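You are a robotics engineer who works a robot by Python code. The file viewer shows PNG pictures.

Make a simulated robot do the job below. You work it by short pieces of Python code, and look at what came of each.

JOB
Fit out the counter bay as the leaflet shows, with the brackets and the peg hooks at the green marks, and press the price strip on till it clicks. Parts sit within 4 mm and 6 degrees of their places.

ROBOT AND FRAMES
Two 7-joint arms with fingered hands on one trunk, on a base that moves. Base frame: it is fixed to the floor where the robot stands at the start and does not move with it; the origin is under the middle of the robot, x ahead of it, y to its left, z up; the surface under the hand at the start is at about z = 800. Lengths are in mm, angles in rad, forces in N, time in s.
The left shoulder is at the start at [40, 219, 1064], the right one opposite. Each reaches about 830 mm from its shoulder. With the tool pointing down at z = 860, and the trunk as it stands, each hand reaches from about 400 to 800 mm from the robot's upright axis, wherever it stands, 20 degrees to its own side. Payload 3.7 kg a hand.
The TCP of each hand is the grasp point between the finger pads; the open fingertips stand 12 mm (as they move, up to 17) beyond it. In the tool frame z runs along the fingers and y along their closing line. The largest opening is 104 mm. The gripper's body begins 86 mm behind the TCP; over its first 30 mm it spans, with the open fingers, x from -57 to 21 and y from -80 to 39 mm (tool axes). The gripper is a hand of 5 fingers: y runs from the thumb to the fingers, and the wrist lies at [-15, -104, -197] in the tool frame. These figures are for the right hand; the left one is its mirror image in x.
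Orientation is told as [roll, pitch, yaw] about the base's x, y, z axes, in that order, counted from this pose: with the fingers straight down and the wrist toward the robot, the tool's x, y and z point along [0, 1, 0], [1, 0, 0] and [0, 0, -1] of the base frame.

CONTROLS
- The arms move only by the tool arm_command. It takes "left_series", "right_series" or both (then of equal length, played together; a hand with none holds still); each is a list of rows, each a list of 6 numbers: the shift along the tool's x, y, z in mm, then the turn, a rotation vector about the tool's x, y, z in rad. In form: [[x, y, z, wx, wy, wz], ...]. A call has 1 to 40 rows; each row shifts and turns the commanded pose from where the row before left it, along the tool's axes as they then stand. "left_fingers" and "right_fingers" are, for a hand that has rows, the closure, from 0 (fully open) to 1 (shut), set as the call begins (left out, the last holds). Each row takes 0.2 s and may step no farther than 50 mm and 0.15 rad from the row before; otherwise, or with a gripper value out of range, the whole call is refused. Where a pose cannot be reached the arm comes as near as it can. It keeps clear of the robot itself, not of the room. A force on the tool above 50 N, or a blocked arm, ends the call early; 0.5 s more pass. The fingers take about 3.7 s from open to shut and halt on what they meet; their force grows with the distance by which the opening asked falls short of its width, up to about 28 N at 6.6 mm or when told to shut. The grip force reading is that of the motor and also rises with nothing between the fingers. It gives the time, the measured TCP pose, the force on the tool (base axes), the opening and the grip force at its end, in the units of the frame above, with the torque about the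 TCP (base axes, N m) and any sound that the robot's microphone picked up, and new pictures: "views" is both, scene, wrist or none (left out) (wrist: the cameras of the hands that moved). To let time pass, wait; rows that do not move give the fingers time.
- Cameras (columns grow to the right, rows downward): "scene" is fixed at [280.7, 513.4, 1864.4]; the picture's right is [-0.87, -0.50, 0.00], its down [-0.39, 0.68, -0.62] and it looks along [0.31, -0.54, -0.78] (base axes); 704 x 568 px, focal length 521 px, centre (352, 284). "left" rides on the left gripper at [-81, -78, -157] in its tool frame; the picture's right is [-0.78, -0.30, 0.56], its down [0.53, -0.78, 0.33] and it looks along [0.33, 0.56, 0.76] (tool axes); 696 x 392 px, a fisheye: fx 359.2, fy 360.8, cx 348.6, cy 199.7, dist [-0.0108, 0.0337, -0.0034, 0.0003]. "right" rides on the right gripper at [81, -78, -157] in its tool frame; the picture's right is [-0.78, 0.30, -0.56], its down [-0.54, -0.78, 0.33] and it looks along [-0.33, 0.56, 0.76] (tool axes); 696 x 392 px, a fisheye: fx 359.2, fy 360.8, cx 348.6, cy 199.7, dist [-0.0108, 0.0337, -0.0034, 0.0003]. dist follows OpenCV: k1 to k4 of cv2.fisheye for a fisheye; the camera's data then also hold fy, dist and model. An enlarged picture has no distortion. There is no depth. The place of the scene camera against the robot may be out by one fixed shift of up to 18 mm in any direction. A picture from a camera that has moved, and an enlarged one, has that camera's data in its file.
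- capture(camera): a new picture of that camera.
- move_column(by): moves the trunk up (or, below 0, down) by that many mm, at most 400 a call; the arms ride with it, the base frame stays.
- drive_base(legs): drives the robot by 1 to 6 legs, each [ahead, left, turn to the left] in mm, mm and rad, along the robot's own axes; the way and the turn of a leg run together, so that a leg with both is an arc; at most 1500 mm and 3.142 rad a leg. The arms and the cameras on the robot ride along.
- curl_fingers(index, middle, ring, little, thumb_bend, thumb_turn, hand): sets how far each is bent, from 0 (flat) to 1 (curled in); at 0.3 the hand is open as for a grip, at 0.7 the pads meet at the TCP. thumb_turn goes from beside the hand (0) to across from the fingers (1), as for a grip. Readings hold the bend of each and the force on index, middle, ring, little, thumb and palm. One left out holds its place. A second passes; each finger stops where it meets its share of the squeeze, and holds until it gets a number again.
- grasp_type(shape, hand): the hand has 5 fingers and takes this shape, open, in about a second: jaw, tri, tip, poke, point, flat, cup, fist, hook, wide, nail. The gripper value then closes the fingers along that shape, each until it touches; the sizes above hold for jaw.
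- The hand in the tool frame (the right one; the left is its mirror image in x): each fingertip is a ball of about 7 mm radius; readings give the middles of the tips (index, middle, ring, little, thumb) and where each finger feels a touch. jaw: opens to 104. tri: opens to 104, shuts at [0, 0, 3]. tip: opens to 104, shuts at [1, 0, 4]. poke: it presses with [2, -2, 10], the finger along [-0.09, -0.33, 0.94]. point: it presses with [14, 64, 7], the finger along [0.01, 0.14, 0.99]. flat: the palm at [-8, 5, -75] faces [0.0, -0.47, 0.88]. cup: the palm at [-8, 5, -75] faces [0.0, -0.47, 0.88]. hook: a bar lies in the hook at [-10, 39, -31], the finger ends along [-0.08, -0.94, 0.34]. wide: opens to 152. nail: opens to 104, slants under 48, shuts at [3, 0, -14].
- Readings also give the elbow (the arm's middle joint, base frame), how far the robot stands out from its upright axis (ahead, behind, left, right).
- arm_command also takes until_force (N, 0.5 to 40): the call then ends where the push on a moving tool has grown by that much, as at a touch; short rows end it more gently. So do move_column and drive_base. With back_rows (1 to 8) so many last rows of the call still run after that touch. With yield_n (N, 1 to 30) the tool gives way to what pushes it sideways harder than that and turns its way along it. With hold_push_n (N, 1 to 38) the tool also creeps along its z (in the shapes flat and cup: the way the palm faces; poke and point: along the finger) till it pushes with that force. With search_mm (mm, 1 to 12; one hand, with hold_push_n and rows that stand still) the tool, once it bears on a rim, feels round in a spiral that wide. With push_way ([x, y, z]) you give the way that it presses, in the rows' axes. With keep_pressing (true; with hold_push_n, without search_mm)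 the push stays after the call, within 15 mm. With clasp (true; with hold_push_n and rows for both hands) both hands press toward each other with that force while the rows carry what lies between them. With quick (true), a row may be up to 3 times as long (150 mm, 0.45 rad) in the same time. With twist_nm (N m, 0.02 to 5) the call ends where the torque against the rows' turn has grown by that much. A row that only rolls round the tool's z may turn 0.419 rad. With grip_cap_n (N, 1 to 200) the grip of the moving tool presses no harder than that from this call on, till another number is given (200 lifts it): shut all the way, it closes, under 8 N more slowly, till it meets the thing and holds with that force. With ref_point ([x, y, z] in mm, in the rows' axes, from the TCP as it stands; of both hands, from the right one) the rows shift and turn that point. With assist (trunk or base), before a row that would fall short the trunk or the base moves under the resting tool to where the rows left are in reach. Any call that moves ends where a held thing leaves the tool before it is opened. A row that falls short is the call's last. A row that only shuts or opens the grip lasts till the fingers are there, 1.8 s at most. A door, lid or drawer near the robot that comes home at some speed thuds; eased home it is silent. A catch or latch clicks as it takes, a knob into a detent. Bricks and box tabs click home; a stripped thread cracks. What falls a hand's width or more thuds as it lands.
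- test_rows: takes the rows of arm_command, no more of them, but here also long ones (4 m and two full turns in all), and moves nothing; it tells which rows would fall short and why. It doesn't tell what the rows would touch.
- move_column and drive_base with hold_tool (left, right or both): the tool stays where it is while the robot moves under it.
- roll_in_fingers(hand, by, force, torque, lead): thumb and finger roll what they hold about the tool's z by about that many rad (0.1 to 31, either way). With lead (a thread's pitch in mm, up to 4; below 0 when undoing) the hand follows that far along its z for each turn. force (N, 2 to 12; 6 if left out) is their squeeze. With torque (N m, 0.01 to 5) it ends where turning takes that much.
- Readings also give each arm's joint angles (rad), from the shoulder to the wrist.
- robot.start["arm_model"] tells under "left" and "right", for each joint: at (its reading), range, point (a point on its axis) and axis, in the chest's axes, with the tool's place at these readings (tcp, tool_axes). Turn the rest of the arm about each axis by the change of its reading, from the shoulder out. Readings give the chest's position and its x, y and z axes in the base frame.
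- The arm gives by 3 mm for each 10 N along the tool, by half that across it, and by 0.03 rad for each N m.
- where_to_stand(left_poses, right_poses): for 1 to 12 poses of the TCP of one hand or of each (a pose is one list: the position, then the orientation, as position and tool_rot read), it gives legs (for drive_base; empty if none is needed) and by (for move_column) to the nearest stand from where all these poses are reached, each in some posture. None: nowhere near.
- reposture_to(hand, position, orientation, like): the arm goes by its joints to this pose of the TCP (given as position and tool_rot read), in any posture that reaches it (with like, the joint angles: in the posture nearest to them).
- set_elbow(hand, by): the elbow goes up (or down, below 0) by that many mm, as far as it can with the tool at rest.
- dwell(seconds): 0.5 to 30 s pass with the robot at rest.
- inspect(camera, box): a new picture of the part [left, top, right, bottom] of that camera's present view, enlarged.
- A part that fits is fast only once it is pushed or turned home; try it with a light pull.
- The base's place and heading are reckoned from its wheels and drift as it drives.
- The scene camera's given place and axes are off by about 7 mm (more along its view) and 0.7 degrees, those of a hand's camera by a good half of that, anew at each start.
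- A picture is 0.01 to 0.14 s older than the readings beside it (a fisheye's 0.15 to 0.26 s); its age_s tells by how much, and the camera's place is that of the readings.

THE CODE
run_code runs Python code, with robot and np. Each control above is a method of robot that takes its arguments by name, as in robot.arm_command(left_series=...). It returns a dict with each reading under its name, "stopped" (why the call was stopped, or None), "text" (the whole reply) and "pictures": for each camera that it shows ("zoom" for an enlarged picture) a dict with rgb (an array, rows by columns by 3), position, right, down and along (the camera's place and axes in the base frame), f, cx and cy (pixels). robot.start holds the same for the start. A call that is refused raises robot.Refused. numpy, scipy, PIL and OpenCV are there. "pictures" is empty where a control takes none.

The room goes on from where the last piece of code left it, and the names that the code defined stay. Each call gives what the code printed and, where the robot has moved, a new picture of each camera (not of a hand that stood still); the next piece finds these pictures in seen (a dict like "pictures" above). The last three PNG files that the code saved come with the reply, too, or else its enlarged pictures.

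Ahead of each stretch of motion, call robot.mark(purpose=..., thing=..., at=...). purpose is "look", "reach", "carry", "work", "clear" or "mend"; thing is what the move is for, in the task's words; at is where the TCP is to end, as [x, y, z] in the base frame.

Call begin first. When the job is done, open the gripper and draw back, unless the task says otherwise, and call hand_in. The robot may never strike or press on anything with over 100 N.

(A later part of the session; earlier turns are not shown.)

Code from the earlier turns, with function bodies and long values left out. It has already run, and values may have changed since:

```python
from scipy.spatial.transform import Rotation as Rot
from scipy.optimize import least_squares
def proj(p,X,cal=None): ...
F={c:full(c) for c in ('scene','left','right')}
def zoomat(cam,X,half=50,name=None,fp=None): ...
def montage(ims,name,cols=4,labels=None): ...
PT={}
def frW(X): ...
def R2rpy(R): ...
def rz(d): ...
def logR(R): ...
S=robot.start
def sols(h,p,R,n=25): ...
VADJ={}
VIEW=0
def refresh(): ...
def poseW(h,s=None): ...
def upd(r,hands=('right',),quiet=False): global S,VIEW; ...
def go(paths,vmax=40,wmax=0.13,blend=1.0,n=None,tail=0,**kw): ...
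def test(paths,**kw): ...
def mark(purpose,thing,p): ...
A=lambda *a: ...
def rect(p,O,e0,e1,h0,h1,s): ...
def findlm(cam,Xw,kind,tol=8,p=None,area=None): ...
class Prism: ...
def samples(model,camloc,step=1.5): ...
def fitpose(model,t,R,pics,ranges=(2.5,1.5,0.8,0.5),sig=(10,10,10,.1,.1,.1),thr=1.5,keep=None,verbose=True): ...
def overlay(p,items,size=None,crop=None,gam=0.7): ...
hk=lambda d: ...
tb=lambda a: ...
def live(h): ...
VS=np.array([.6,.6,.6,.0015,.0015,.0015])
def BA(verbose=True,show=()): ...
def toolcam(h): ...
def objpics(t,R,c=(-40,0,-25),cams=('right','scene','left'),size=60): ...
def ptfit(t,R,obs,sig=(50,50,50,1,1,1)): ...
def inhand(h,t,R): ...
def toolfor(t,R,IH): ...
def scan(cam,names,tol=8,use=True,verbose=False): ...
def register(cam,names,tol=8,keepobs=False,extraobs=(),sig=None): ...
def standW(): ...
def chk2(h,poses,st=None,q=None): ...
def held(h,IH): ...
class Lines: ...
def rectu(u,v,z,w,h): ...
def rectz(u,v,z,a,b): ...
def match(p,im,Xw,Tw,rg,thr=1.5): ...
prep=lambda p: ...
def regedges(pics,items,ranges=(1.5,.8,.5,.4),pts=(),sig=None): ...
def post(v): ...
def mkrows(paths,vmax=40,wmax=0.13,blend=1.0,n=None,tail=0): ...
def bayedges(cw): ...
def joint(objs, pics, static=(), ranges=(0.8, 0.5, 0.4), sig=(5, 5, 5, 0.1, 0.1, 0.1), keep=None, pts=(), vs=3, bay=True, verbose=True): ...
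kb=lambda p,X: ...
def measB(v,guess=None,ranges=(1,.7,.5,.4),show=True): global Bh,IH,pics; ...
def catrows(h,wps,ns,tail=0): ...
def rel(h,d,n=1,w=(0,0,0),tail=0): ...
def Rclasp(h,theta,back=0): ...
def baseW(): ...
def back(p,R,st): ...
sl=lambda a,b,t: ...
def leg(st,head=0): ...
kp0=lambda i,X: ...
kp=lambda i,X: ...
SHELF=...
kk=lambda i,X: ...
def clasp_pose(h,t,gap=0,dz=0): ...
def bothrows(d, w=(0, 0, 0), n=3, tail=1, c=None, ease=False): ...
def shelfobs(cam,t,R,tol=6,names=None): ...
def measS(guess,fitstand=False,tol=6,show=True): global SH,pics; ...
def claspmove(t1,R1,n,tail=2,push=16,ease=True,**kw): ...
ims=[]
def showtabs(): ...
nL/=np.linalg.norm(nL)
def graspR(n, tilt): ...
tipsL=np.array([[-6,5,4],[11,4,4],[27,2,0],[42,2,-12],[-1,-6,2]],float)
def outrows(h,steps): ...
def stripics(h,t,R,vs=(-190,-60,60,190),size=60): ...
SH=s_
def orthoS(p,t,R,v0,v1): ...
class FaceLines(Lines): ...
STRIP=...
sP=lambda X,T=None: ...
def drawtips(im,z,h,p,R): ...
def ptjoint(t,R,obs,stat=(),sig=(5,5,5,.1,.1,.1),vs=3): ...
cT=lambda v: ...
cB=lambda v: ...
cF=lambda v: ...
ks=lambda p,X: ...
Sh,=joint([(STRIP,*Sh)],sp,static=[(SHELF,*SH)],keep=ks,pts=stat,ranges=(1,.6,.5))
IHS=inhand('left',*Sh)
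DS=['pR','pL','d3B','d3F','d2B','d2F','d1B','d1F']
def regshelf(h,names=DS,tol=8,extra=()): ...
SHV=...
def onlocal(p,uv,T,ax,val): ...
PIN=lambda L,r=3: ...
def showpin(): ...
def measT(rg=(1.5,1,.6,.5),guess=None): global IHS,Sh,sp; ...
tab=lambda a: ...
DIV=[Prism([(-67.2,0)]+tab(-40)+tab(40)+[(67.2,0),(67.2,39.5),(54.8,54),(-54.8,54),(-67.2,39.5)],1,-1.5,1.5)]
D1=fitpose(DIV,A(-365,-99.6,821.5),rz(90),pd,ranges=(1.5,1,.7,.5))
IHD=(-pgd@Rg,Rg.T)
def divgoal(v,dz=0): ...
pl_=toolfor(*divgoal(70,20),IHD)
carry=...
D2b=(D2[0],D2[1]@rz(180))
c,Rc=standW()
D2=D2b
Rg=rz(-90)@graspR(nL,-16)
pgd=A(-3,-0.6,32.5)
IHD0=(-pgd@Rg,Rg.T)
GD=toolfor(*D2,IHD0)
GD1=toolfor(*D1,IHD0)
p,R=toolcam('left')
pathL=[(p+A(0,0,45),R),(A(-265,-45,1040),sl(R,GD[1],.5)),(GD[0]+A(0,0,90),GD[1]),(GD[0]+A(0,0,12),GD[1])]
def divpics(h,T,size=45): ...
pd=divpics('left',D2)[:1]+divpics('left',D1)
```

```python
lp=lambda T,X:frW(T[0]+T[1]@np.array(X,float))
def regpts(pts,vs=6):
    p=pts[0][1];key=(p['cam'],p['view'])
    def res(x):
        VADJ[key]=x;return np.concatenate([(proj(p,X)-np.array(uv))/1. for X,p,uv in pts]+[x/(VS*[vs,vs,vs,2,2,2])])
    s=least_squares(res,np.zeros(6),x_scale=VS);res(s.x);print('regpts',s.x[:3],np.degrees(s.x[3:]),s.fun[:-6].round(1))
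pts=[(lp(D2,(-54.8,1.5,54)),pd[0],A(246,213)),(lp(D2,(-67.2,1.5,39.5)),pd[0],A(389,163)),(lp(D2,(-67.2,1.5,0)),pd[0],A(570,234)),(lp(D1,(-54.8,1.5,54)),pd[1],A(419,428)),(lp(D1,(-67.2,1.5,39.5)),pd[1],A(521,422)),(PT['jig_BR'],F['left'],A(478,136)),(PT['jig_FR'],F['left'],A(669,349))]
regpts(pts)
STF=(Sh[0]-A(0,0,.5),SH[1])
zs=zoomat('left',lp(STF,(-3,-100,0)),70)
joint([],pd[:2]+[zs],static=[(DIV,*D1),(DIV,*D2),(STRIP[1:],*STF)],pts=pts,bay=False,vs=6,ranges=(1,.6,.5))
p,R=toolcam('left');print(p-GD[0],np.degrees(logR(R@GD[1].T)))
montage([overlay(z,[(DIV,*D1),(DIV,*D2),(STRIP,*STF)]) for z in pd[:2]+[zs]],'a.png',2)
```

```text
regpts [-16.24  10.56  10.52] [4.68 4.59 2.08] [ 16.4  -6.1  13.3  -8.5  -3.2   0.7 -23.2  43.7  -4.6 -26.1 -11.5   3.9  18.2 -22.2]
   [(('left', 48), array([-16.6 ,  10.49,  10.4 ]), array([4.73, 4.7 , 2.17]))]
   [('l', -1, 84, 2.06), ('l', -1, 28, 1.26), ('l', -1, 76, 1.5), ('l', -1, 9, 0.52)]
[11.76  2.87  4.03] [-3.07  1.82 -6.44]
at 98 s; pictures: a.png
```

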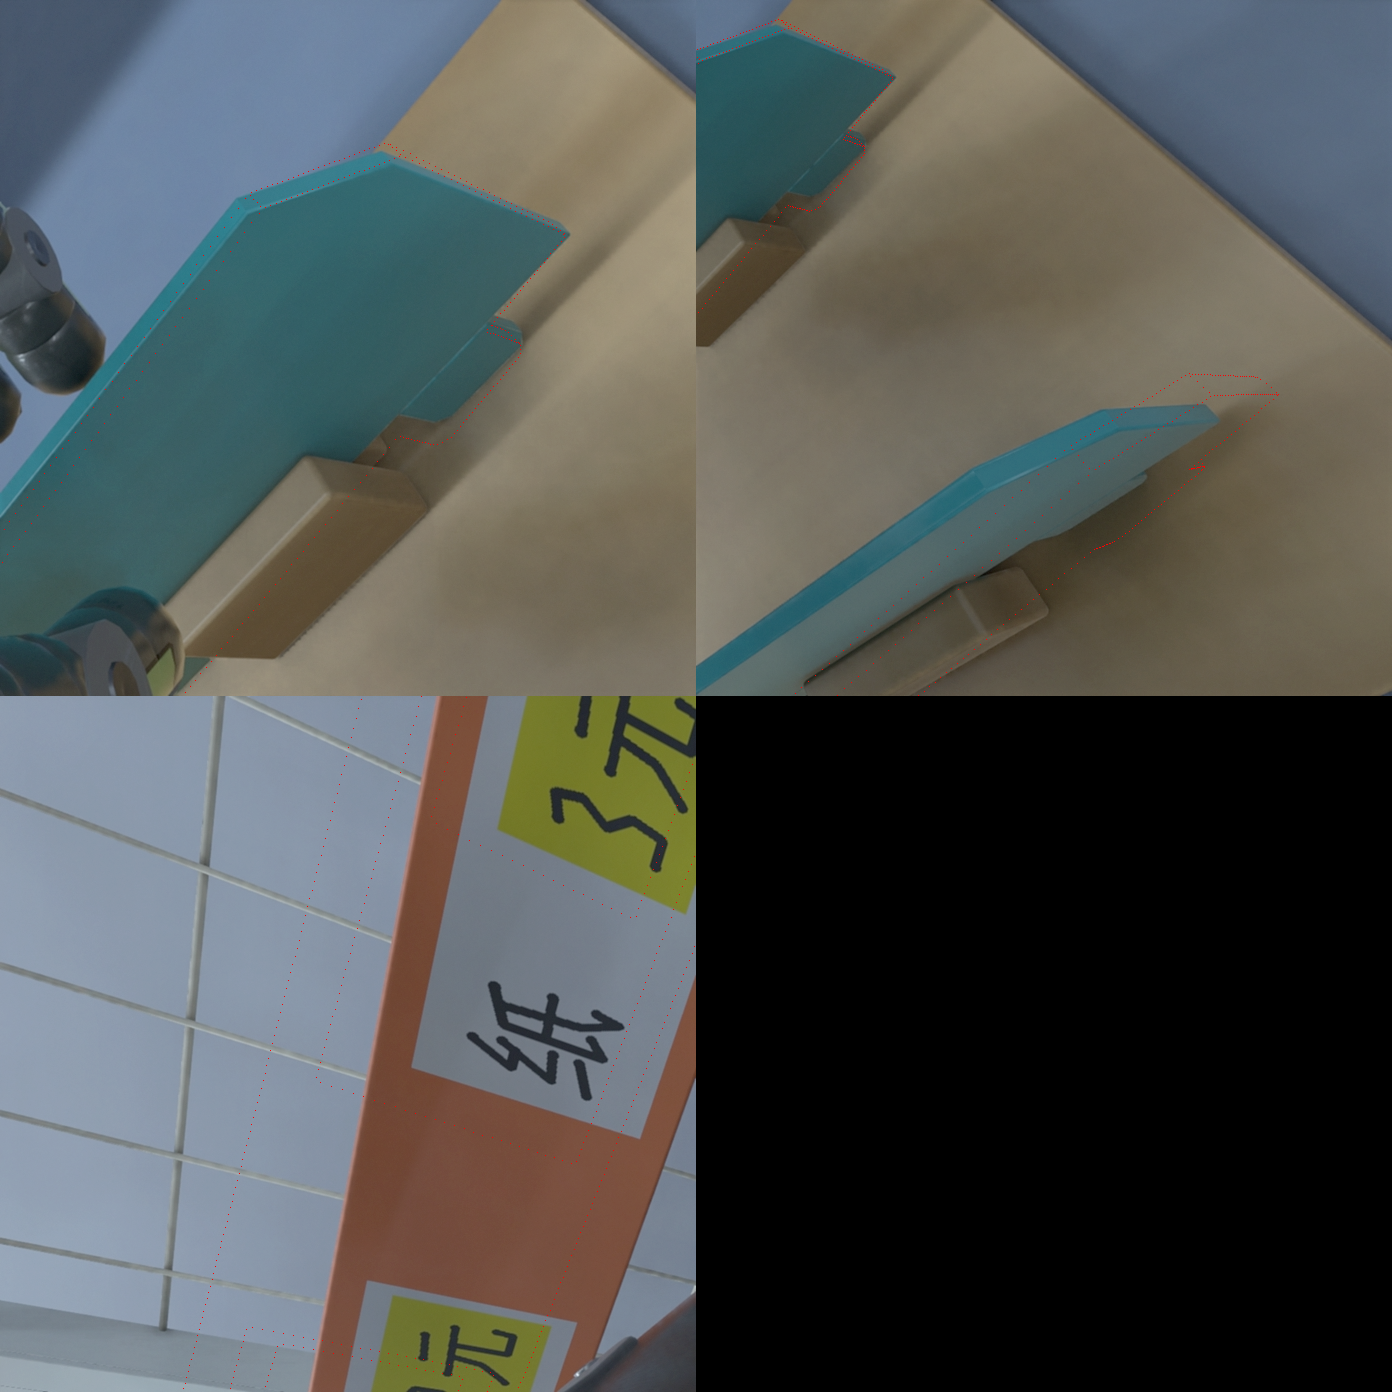

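```python
pts=pts[:3]+pts[5:]+[(lp(D1,(-54.8,1.5,54)),pd[1],A(288,488)),(lp(D1,(-67.2,1.5,39.5)),pd[1],A(419,428)),(lp(D1,(-67.2,1.5,0)),pd[1],A(521,422)),(lp(STF,(-3.1,-96,13.3)),zs,A(412,371)),(lp(STF,(-3.1,-44,13.3)),zs,A(367,584))]
regpts(pts)
joint([],pd[:2],static=[(DIV,*D1),(DIV,*D2)],pts=pts,bay=False,vs=6,ranges=(1,.6,.5))
p,R=toolcam('left');print(p-GD[0],np.degrees(logR(R@GD[1].T)))
montage([overlay(z,[(DIV,*D1),(DIV,*D2),(STRIP,*STF)]) for z in pd[:2]],'a.png',2)
```

```text
regpts [-3.09 -1.11  0.45] [-0.12 -0.14 -0.11] [-0.1 -1.5  0.1  0.3 -2.8  0.2 -3.1  0.1 -0.4 -0.3  0.7  1.7  0.8  0.7  0.6 -1.4  1.  -0.5  0.6  0.1]
   [(('left', 48), array([-3.35, -1.77,  0.52]), array([-0.29, -0.13, -0.1 ]))]
   [('l', -1, 165, 0.68), ('l', -1, 156, 0.9), ('l', -1, 102, 0.58)]
[ 1.52  1.35 11.11] [ 0.12 -0.02 -0.1 ]
at 98 s; pictures: a.png
```

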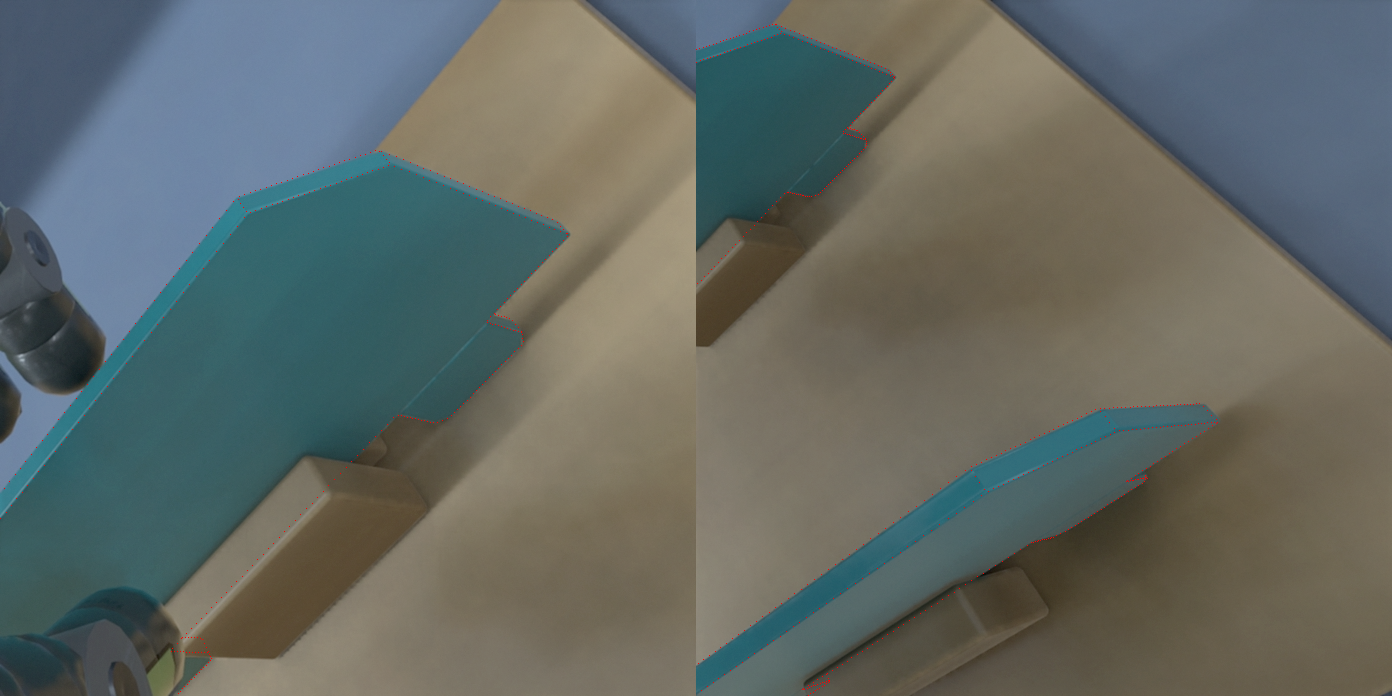

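```python
print(-IHS[1].T@IHS[0],IHS[1][:,0])
pgd=A(-3,-1.8,32.5);IHD0=(-pgd@Rg,Rg.T);GD=toolfor(*D2,IHD0);GD1=toolfor(*D1,IHD0)
r=upd(robot.arm_command(left_series=catrows('left',[GD],[2],tail=5),left_fingers=1.0),('left',))
print(S['left_fingertips'],S.get('left_mean force'))
```

```text
[ 0.54 -0.2  16.54] [0.14 0.98 0.09]
t 100.2 stopped: None ["left joints allow a turn about the tool's z of: [2.618, -0.698]"]
  left W [-286.37 -105.56  852.25] rpy [ 16.8   -4.59 -10.89] F [-2.58 -0.33  0.8 ] T [-0.04  0.03 -0.06] w 0.1 grip 28.0 [13.2, 8.1, 4.2, 0.1, 27.3, 0.0] q [ 1.1  -0.12 -1.76  1.56  0.36 -1.72  1.47]
[[-7.3, 5.9, 4.6], [10.1, 2.3, 3.3], [28.1, 0.9, 1.6], [43.3, 1.6, -12.2], [-1.8, -6.5, 2.0]] [-0.57, 0.23, 0.31]
at 100 s; pictures: scene, left
```

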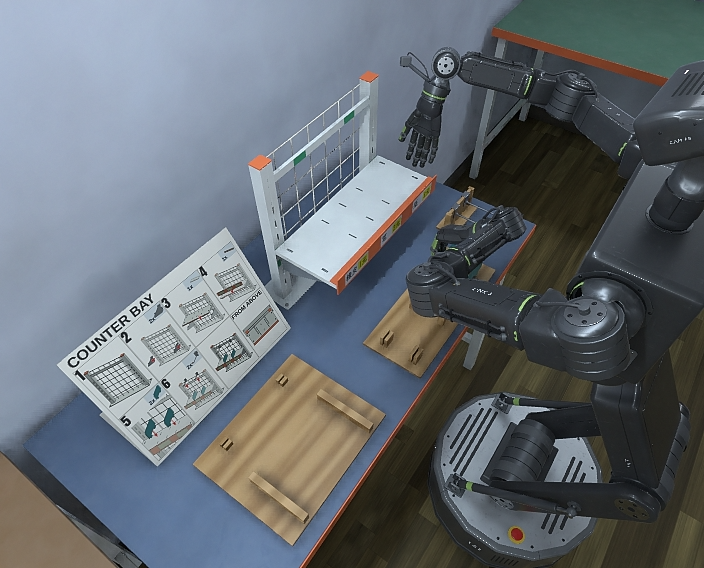

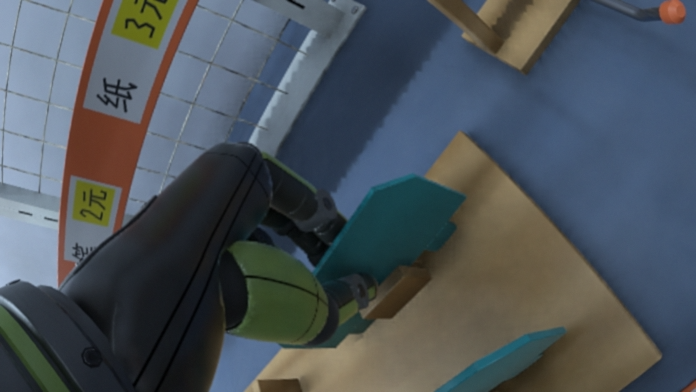

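```python
def carryD(v,G):
    global IHD
    IHD=IHD0;pl=toolfor(*divgoal(v,22),IHD);p,R=poseW('left')
    mark('carry','divider',toolfor(*divgoal(v),IHD)[0])
    vm=(v+G[0][1])/2
    path=[(p+A(-1,0,70),R),(A(-300,(vm+G[0][1])/2+10,1055),sl(R,pl[1],.3)),(A(-235,(vm+v)/2,1105),sl(R,pl[1],.65)),(pl[0]+A(-5,0,45),pl[1]),pl]
    return go({'left':path},vmax=34,wmax=0.13,blend=0.8,tail=3)
r=carryD(70,GD)
refresh()
regshelf('left');regshelf('right',DS[2:])
g=held('left',IHD);pd=divpics('left',g)+divpics('right',g)+objpics(*g,c=(0,0,20),cams=('scene',))
montage([overlay(z,[(DIV,*g),(SHELF,*SH)]) for z in pd[:4]],'a.png',2)
```

```text
t 104.7 stopped: None ["left joints allow a turn about the tool's z of: [0.698, -4.014]"]
  left W [ -86.24   68.17 1050.3 ] rpy [  17.59   -4.63 -100.33] F [ 0.72 -0.24 -0.2 ] T [-0.02 -0.01 -0.02] w 0.1 grip 27.9 [17.2, 6.8, 2.2, 0.0, 26.3, 0.1] q [ 1.33  0.41 -1.04  1.09  1.73 -1.29 -1.28]
   err [-1.51  0.61  0.11] [-0.08 -0.09  0.08]
regshelf left ['d3F', 'd1F'] [ 0.67  1.84 -0.6 ] [-0.42 -0.31 -0.85] 0.19
regshelf right ['d3B', 'd3F', 'd2B', 'd2F', 'd1B', 'd1F'] [-4.15  2.44 -1.53] [ 0.01  0.39 -0.46] 0.5
at 105 s; pictures: scene, left, a.png
```

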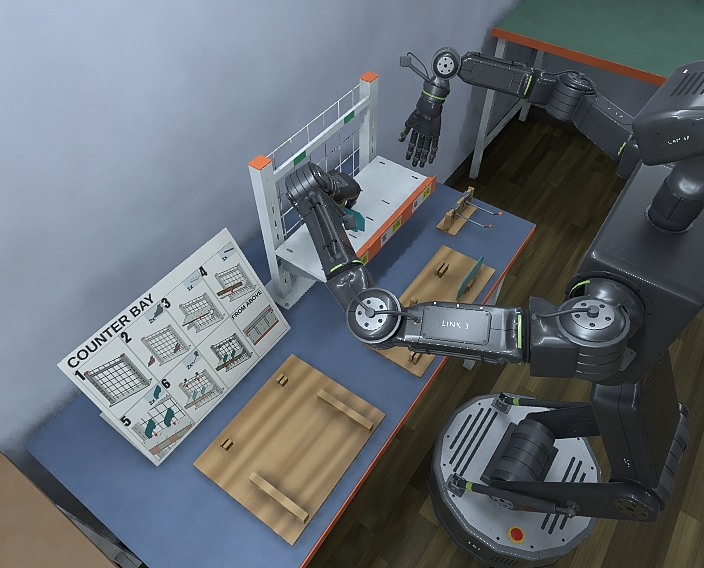

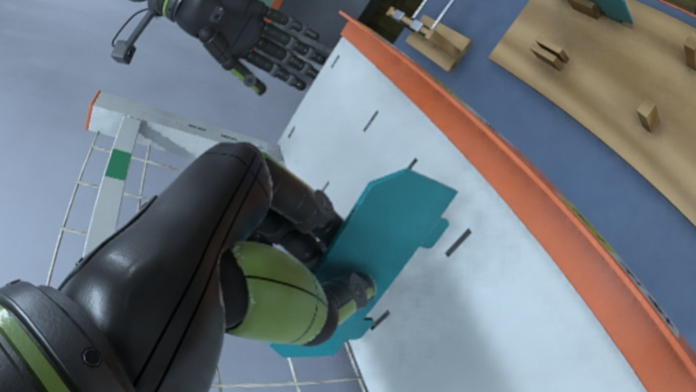

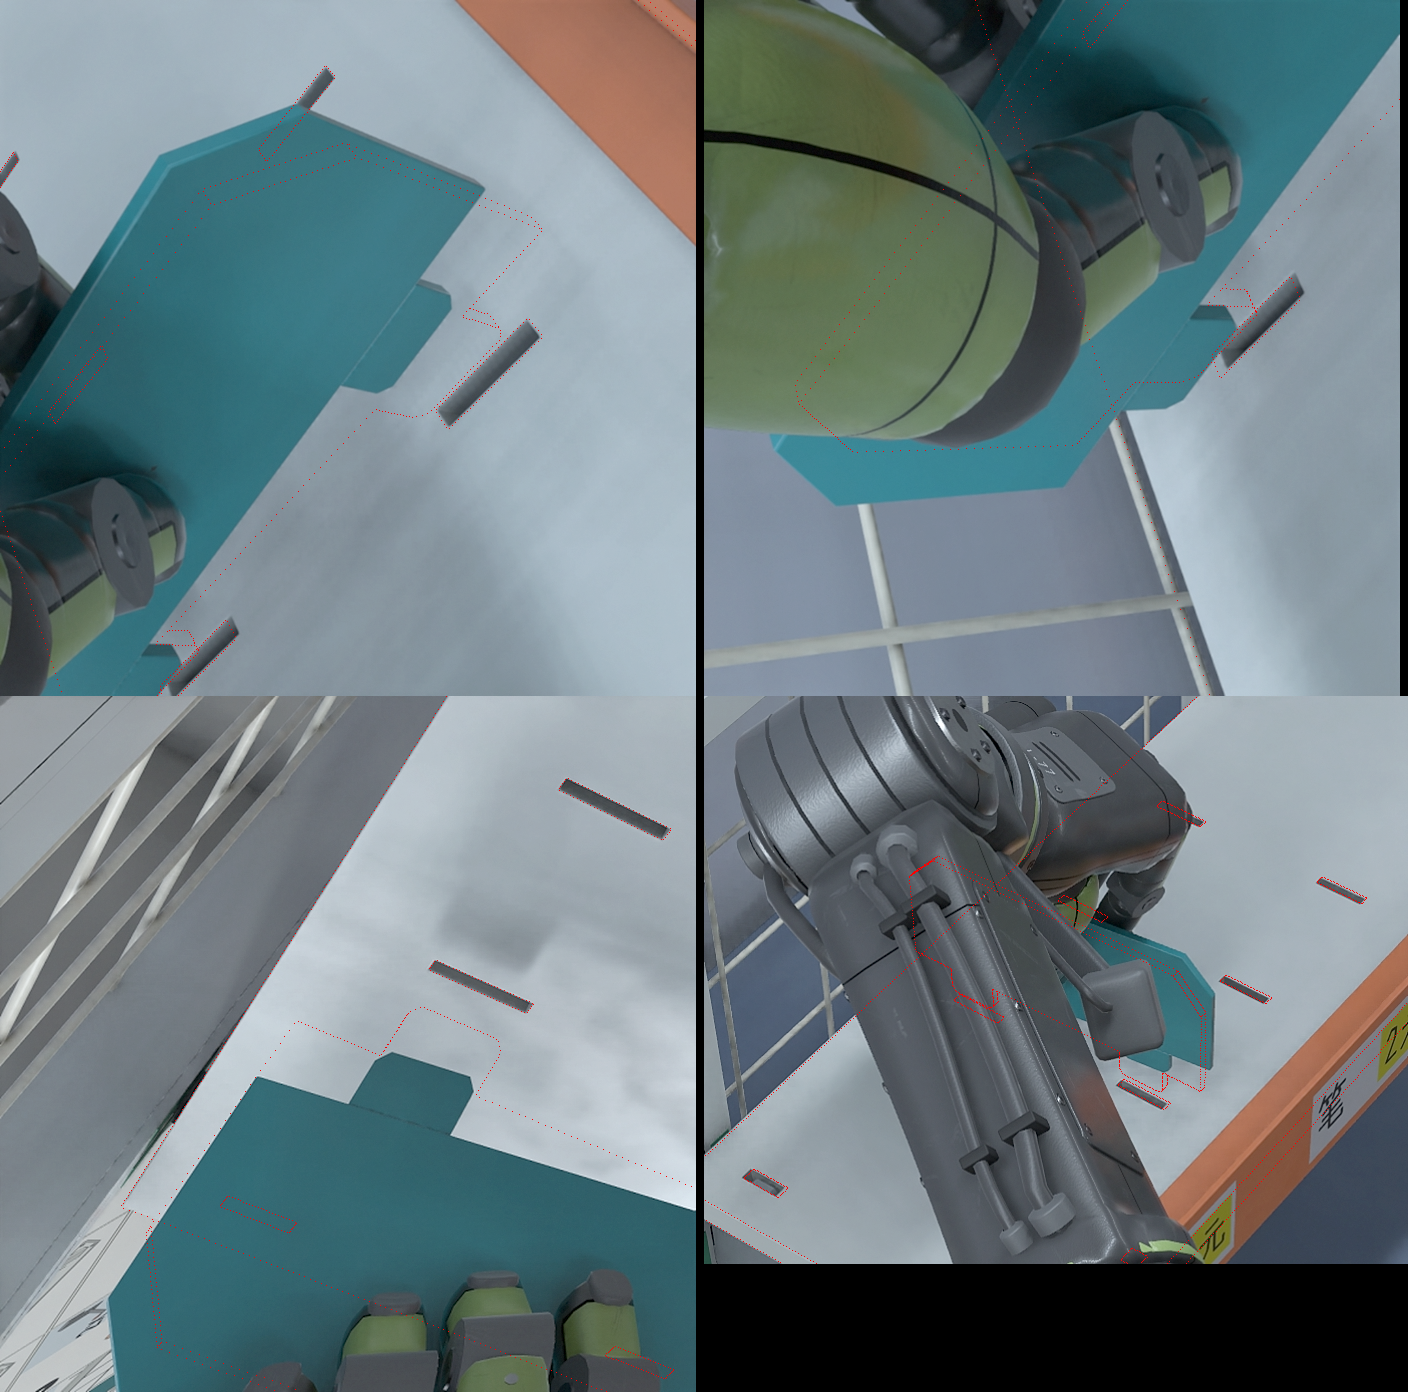

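```python
import inspect as _i
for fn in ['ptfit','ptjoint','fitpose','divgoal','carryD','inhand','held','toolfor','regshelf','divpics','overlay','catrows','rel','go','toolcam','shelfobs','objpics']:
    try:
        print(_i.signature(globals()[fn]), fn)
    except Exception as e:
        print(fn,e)
g=held('left',IHD)
print(g[0],R2rpy(g[1]) if False else np.round(g[1],3))
print(IHD,IHD0)
print(divgoal(70,0))
```

```text
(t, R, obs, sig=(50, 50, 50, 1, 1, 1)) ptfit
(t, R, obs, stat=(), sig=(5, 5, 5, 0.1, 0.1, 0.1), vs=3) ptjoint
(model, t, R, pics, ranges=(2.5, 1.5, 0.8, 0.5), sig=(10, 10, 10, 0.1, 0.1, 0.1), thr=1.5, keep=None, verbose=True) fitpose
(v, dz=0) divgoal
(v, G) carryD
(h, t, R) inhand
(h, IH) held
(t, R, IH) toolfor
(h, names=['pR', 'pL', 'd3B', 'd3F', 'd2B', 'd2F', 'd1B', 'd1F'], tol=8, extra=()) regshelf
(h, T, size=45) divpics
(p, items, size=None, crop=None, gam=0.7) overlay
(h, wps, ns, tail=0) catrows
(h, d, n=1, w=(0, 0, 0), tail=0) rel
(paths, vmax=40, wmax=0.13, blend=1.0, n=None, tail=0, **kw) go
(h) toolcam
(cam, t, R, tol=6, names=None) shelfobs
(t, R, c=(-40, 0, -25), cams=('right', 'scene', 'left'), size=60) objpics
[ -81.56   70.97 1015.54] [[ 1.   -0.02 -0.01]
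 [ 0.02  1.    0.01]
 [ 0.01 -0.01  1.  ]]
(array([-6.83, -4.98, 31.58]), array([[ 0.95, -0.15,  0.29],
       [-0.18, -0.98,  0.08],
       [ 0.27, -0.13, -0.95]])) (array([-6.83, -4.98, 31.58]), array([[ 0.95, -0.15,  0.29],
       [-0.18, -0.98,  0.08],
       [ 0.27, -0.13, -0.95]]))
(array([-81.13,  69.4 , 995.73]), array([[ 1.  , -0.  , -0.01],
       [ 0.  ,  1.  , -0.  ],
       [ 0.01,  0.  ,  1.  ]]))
at 105 s; pictures: none, as the robot has not moved
```

```python
obs=[(pd[0],A([-54.8,1.5,54]),(169,164)),(pd[0],A([-67.2,1.5,39.5]),(303,113)),(pd[0],A([-67.2,1.5,0]),(485,189)),(pd[0],A([-50,1.5,0]),(417,285)),(pd[0],A([-30,1.5,0]),(341,386)),
(pd[1],A([67.2,1.5,0]),(361,487)),(pd[1],A([67.2,1.5,39.5]),(133,505)),(pd[1],A([54.8,1.5,54]),(72,449)),
(pd[2],A([67.2,-1.5,0]),(256,381)),(pd[2],A([50,-1.5,0]),(349,408)),(pd[2],A([30,-1.5,0]),(450,438)),(pd[2],A([67.2,0,39.5]),(108,602)),(pd[3],A([-67.2,1.5,0]),(507,373))]
r=ptfit(g[0],g[1],obs)
print(r)
Dh=r[:2]
Dh=fitpose(DIV,Dh[0],Dh[1],pd,ranges=(1.5,0.8,0.5))[:2]
print(Dh)
ims=[overlay(p,[(DIV,*Dh),(SHV,*SH)]) for p in pd]
montage(ims,'m.png',2)
```

```text
Traceback (most recent call last):
  File "code96", line 4, in <module>
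    r=ptfit(g[0],g[1],obs)
  File "code30", line 5, in ptfit
    s=least_squares(res,np.zeros(6),loss='soft_l1',f_scale=2);print('pt res',s.fun[:-6].round(1))
  File "code30", line 4, in res
    return np.concatenate([proj(p,frW(t+x[:3]+rv(x[3:])@R@np.array(X,float)))-np.array(uv) for p,X,uv in obs]+[x/np.array(sig)])
                                              ~~~~~~~~~~~^~~~~~~~~~~~~~~~~~
ValueError: matmul: Input operand 1 has a mismatch in its core dimension 0, with gufunc signature (n?,k),(k,m?)->(n?,m?) (size 1 is different from 3)
at 105 s; pictures: none, as the robot has not moved
```

```python
obs=[(p,np.ravel(X),uv) for p,X,uv in obs]
r=ptfit(g[0],g[1],obs)
print(r)
Dh=r[:2]
Dh=fitpose(DIV,Dh[0],Dh[1],pd,ranges=(1.5,0.8,0.5))[:2]
print(Dh)
ims=[overlay(p,[(DIV,*Dh),(SHV,*SH)]) for p in pd]
montage(ims,'m.png',2)
```

```text
pt res [ -0.8  -0.7   3.7  -2.    3.5  -0.   -0.4  -1.1  -2.6   1.3 -11.9   3.5 -15.    1.9 -12.7   1.8   4.5  -3.6   0.8  -1.9   1.    0.6   3.4  -2.3   0.1   0.4]
(array([ -81.35,   70.71, 1021.64]), array([[ 0.99, -0.13, -0.03],
       [ 0.13,  0.99,  0.03],
       [ 0.03, -0.04,  1.  ]]))
fit t [ -80.83   69.76 1019.81] rpy [-2.53 -0.93  7.63] moved [ 0.51 -0.94 -1.83] [-0.5   0.44  0.19] [('left', 162, 0.49), ('left', 103, 0.3), ('right', 27, 1.37), ('scene', 204, 1.08)]
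(array([ -80.83,   69.76, 1019.81]), array([[ 0.99, -0.13, -0.02],
       [ 0.13,  0.99,  0.04],
       [ 0.02, -0.04,  1.  ]]))
at 105 s; pictures: m.png
```

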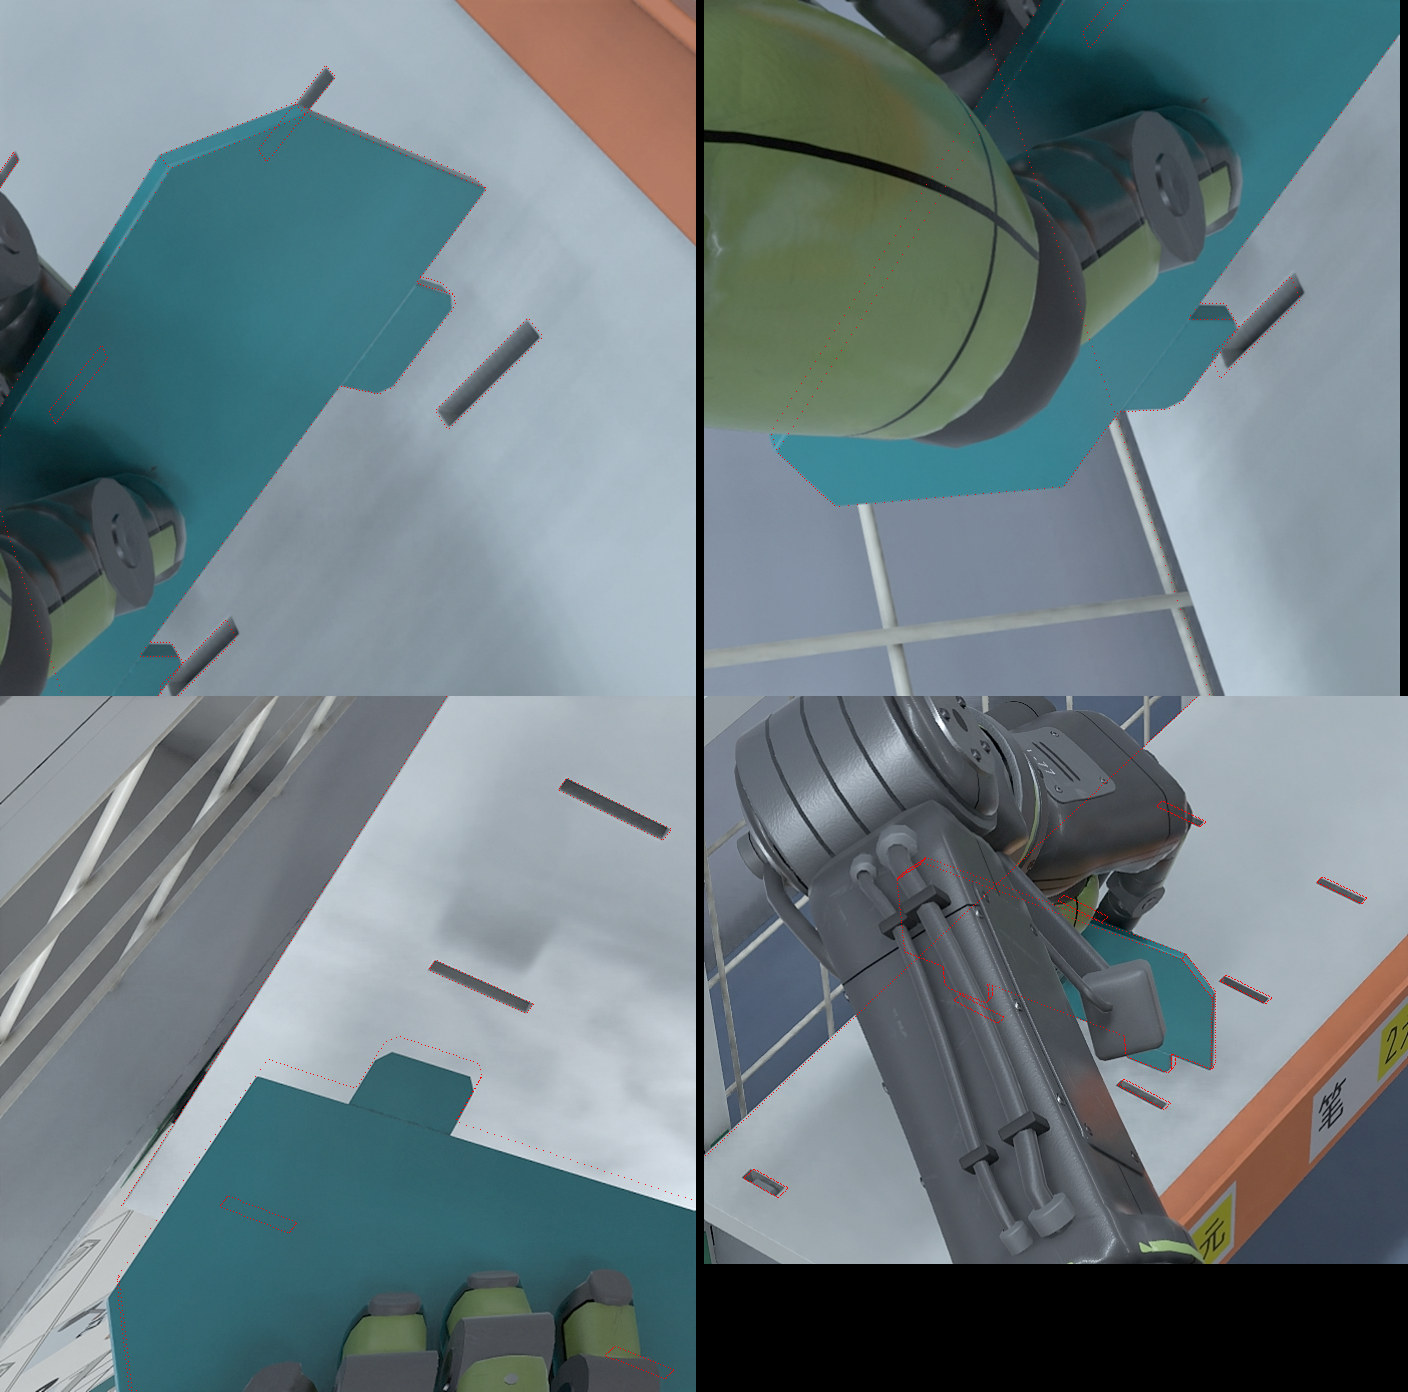

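```python
st=regshelf('left',DS[2:])+regshelf('right',DS[2:])
Dh=ptjoint(Dh[0],Dh[1],obs,st)
print(Dh)
Dh=joint([(DIV,*Dh)],pd,static=[(SHV,*SH)],pts=st,bay=False)[0]
ims=[overlay(p,[(DIV,*Dh),(SHV,*SH)]) for p in pd]
montage(ims,'m.png',2)
```

```text
regshelf left ['d3F', 'd1F'] [ 0.63  1.8  -0.49] [-0.41 -0.31 -0.82] 0.18
regshelf right ['d3B', 'd3F', 'd2B', 'd2F', 'd1B', 'd1F'] [-4.16  2.46 -1.62] [ 0.02  0.39 -0.45] 0.31
pt res 3.3
(array([ -81.3 ,   70.57, 1021.55]), array([[ 0.99, -0.14, -0.03],
       [ 0.14,  0.99,  0.02],
       [ 0.03, -0.02,  1.  ]]))
obj [ -81.21   70.53 1021.62] [-2.   -1.81  8.03] moved [ 0.09 -0.04  0.07] [-0.79 -0.24 -0.23]
   [(('left', 50), array([-0.01, -0.44, -2.73]), array([-0.88, -0.29, -0.4 ])), (('right', 50), array([-3.91,  2.54, -1.67]), array([ 0.05,  0.35, -0.46]))]
   [('l', 0, 161, 0.49), ('l', -1, 99, 0.8), ('l', 0, 101, 0.45), ('l', -1, 60, 1.15), ('r', 0, 84, 0.32), ('r', -1, 146, 0.28), ('s', 0, 177, 1.26)]
at 105 s; pictures: m.png
```

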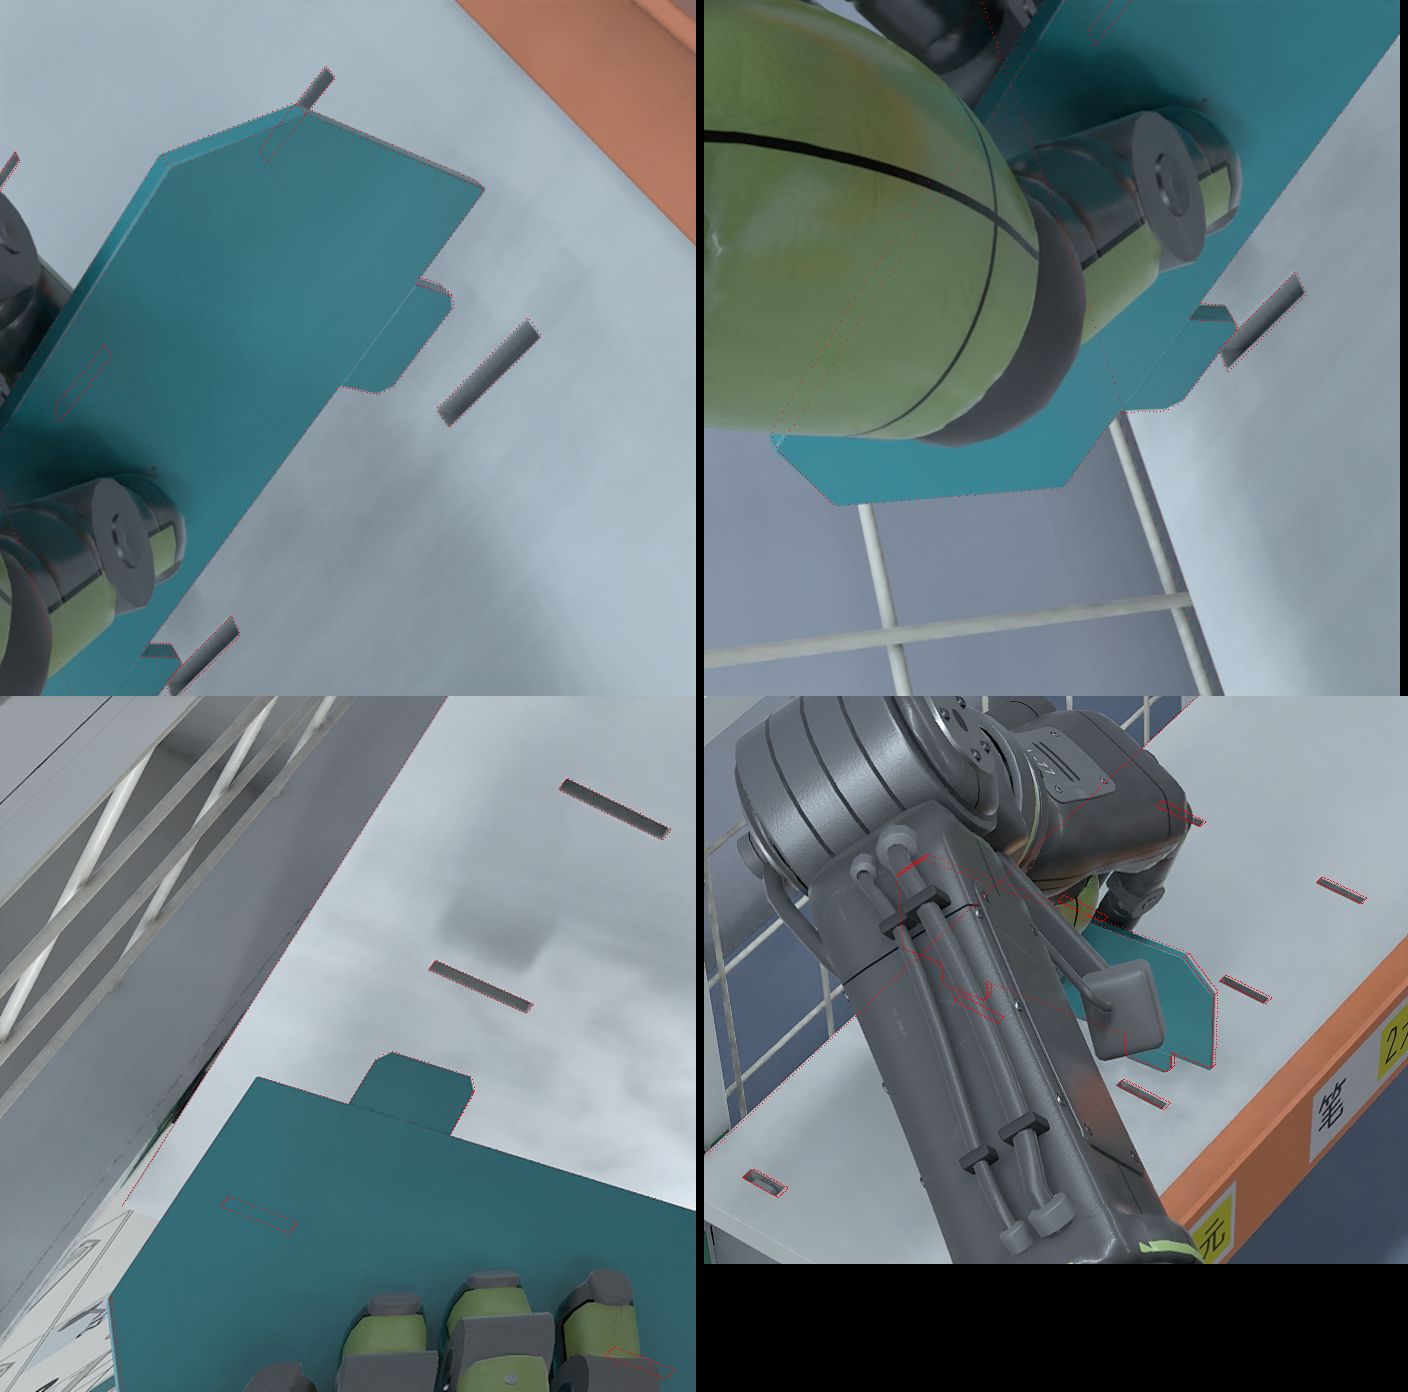

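```python
IHD=inhand('left',*Dh)
T=toolfor(*divgoal(70,14.5),IHD);print(T[0],toolcam('left')[0]);print(chk2('left',[T,toolfor(*divgoal(70,0),IHD)]))
```

```text
[ -85.35   68.79 1039.06] [ -85.86   70.31 1050.37]
[ -85.   69. 1039.] [ 1.35  0.34 -1.04  0.95  1.75 -1.41 -1.43] err 0.0 0.000 margin 0.60 elbow [-349.  312. 1168.] wrist [ -89.  190. 1227.]
[ -85.   69. 1025.] [ 1.32  0.34 -1.03  0.94  1.74 -1.39 -1.45] err 0.0 0.000 margin 0.61 elbow [-351.  312. 1160.] wrist [ -89.  190. 1213.]
[ 1.32  0.34 -1.03  0.94  1.74 -1.39 -1.45]
at 105 s; pictures: none, as the robot has not moved
```

```python
mark('carry','divider',toolfor(*divgoal(70,0),IHD)[0])
upd(robot.arm_command(left_series=catrows('left',[T],[3],tail=2)),['left'])
refresh()
def measD(cams=('left','right'),show=True,first=(2,1.2,.8,.5)):
    global pd,Dh,st
    st=[]
    for c in cams: st+=regshelf(c,DS[2:])
    g=held('left',IHD);print('guess',g[0],np.degrees(Rot.from_matrix(g[1]).as_euler('xyz')))
    pd=divpics('left',g)+(objpics(*g,c=(40,0,5),cams=('right',),size=45) if 'right' in cams else [])+objpics(*g,c=(-40,0,20),cams=('scene',),size=70)
    ims=[overlay(p,[(DIV,*g),(SHV,*SH)]) for p in pd]
    montage(ims,'m.png',2)
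    return g
g=measD()
```

```text
t 106.0 stopped: None ["left joints allow a turn about the tool's z of: [0.524, -4.014]"]
  left W [ -84.56   67.09 1039.8 ] rpy [  15.59   -3.19 -108.01] F [-0.16 -0.52  0.1 ] T [0.01 0.   0.02] w 0.1 grip 28.3 [17.5, 7.0, 2.1, 0.1, 26.6, 0.0] q [ 1.36  0.33 -1.04  0.92  1.77 -1.41 -1.46]
regshelf left ['d3F'] [-1.32  1.55  0.26] [-0.02 -0.02 -0.  ] 0.0
regshelf right ['d3B', 'd3F', 'd2B', 'd2F'] [-3.98  1.91 -0.86] [-0.06  0.32 -0.49] 0.48
guess [ -79.88   67.58 1009.47] [-0.06 -0.28 -0.78]
at 106 s; pictures: scene, left, m.png
```

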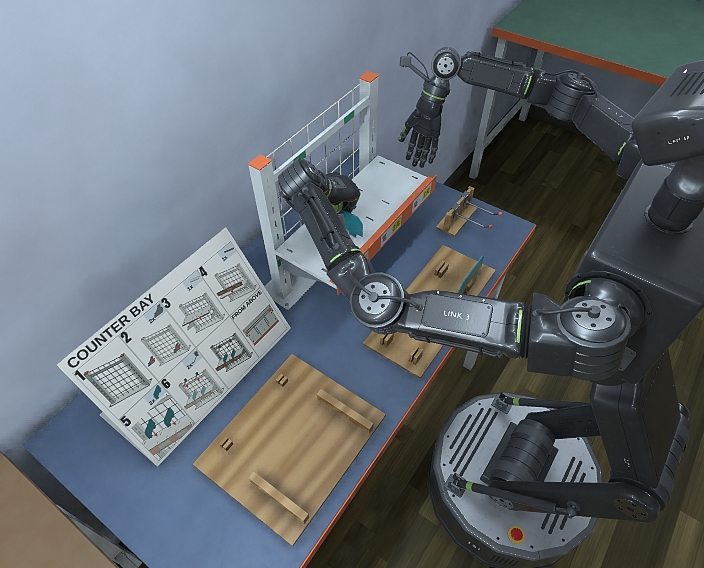

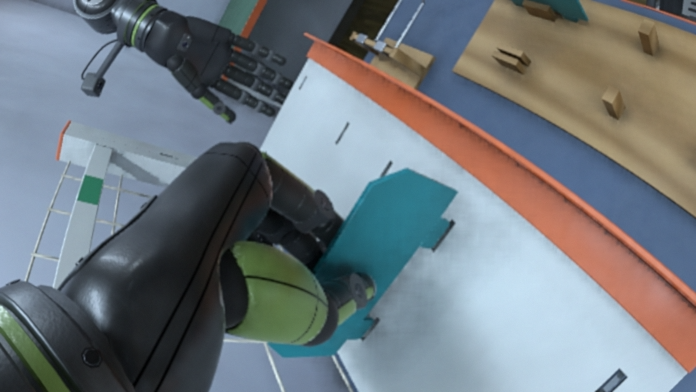

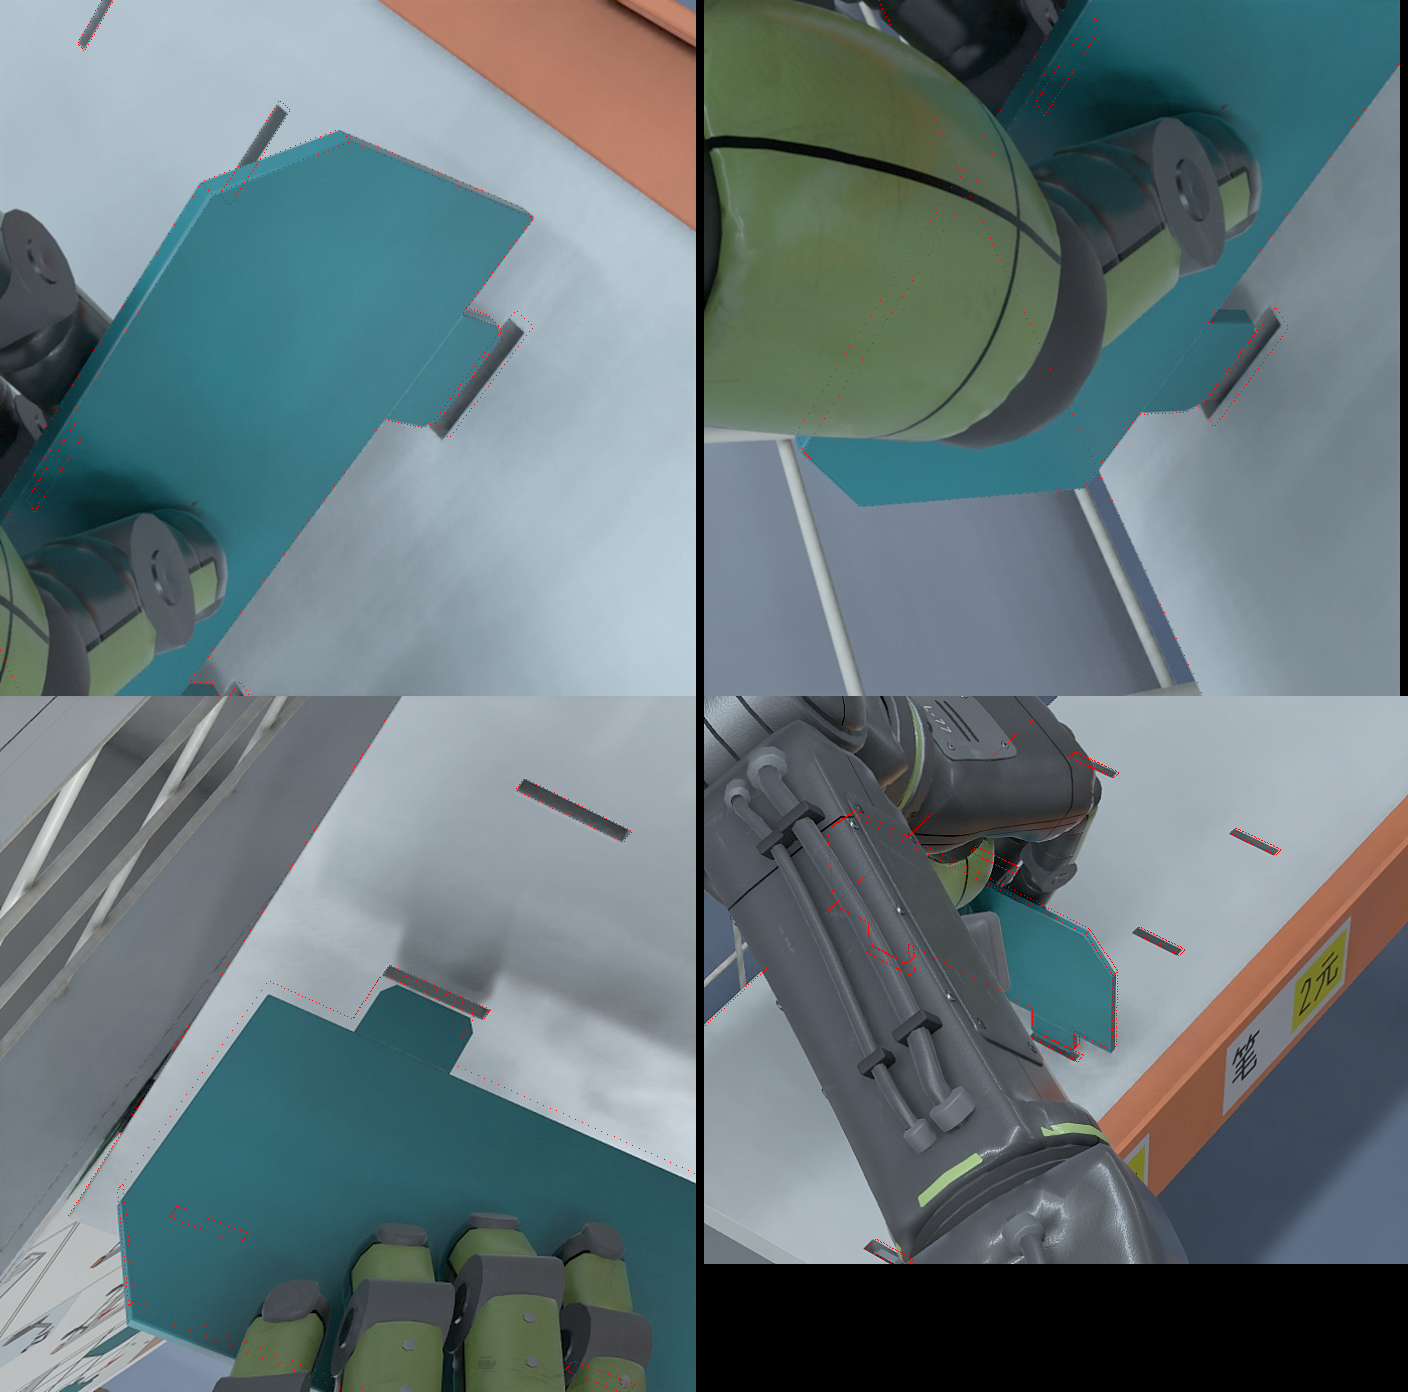

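```python
VADJ[('left',VIEW)]=VADJ[('left',50)].copy()
g=held('left',IHD);print(g[0])
st2=[s for s in st if s[1]['cam']=='right']
Dh=joint([(DIV,*g)],pd,static=[(SHV,*SH)],pts=st,bay=False,ranges=(1.5,1,.6,.4))[0]
ims=[overlay(p,[(DIV,*Dh),(SHV,*SH)]) for p in pd]
montage(ims,'m.png',2)
def taberr(Dh,v):
    G=divgoal(v,0)
    for a in (-40,40): print('tab',a,(lp(Dh,A(a,0,-11.6))-lp(G,A(a,0,0)))@G[1])
taberr(Dh,70)
```

```text
[ -80.63   71.01 1010.98]
obj [ -81.45   71.37 1011.64] [ 0.09 -0.04 -0.38] moved [-0.83  0.36  0.66] [ 0.08  0.47 -0.56]
   [(('left', 51), array([-1.25,  1.4 , -3.91]), array([-0.18,  0.07, -0.44])), (('right', 51), array([-3.72,  2.34, -1.2 ]), array([ 0.03,  0.29, -0.46]))]
   [('l', 0, 154, 0.52), ('l', -1, 76, 1.09), ('l', 0, 99, 0.62), ('l', -1, 54, 0.46), ('r', 0, 61, 0.5), ('r', -1, 144, 0.32), ('s', 0, 236, 0.64)]
tab -40 [-0.05  2.34  4.73]
tab 40 [-0.12  1.68  3.89]
at 106 s; pictures: m.png
```

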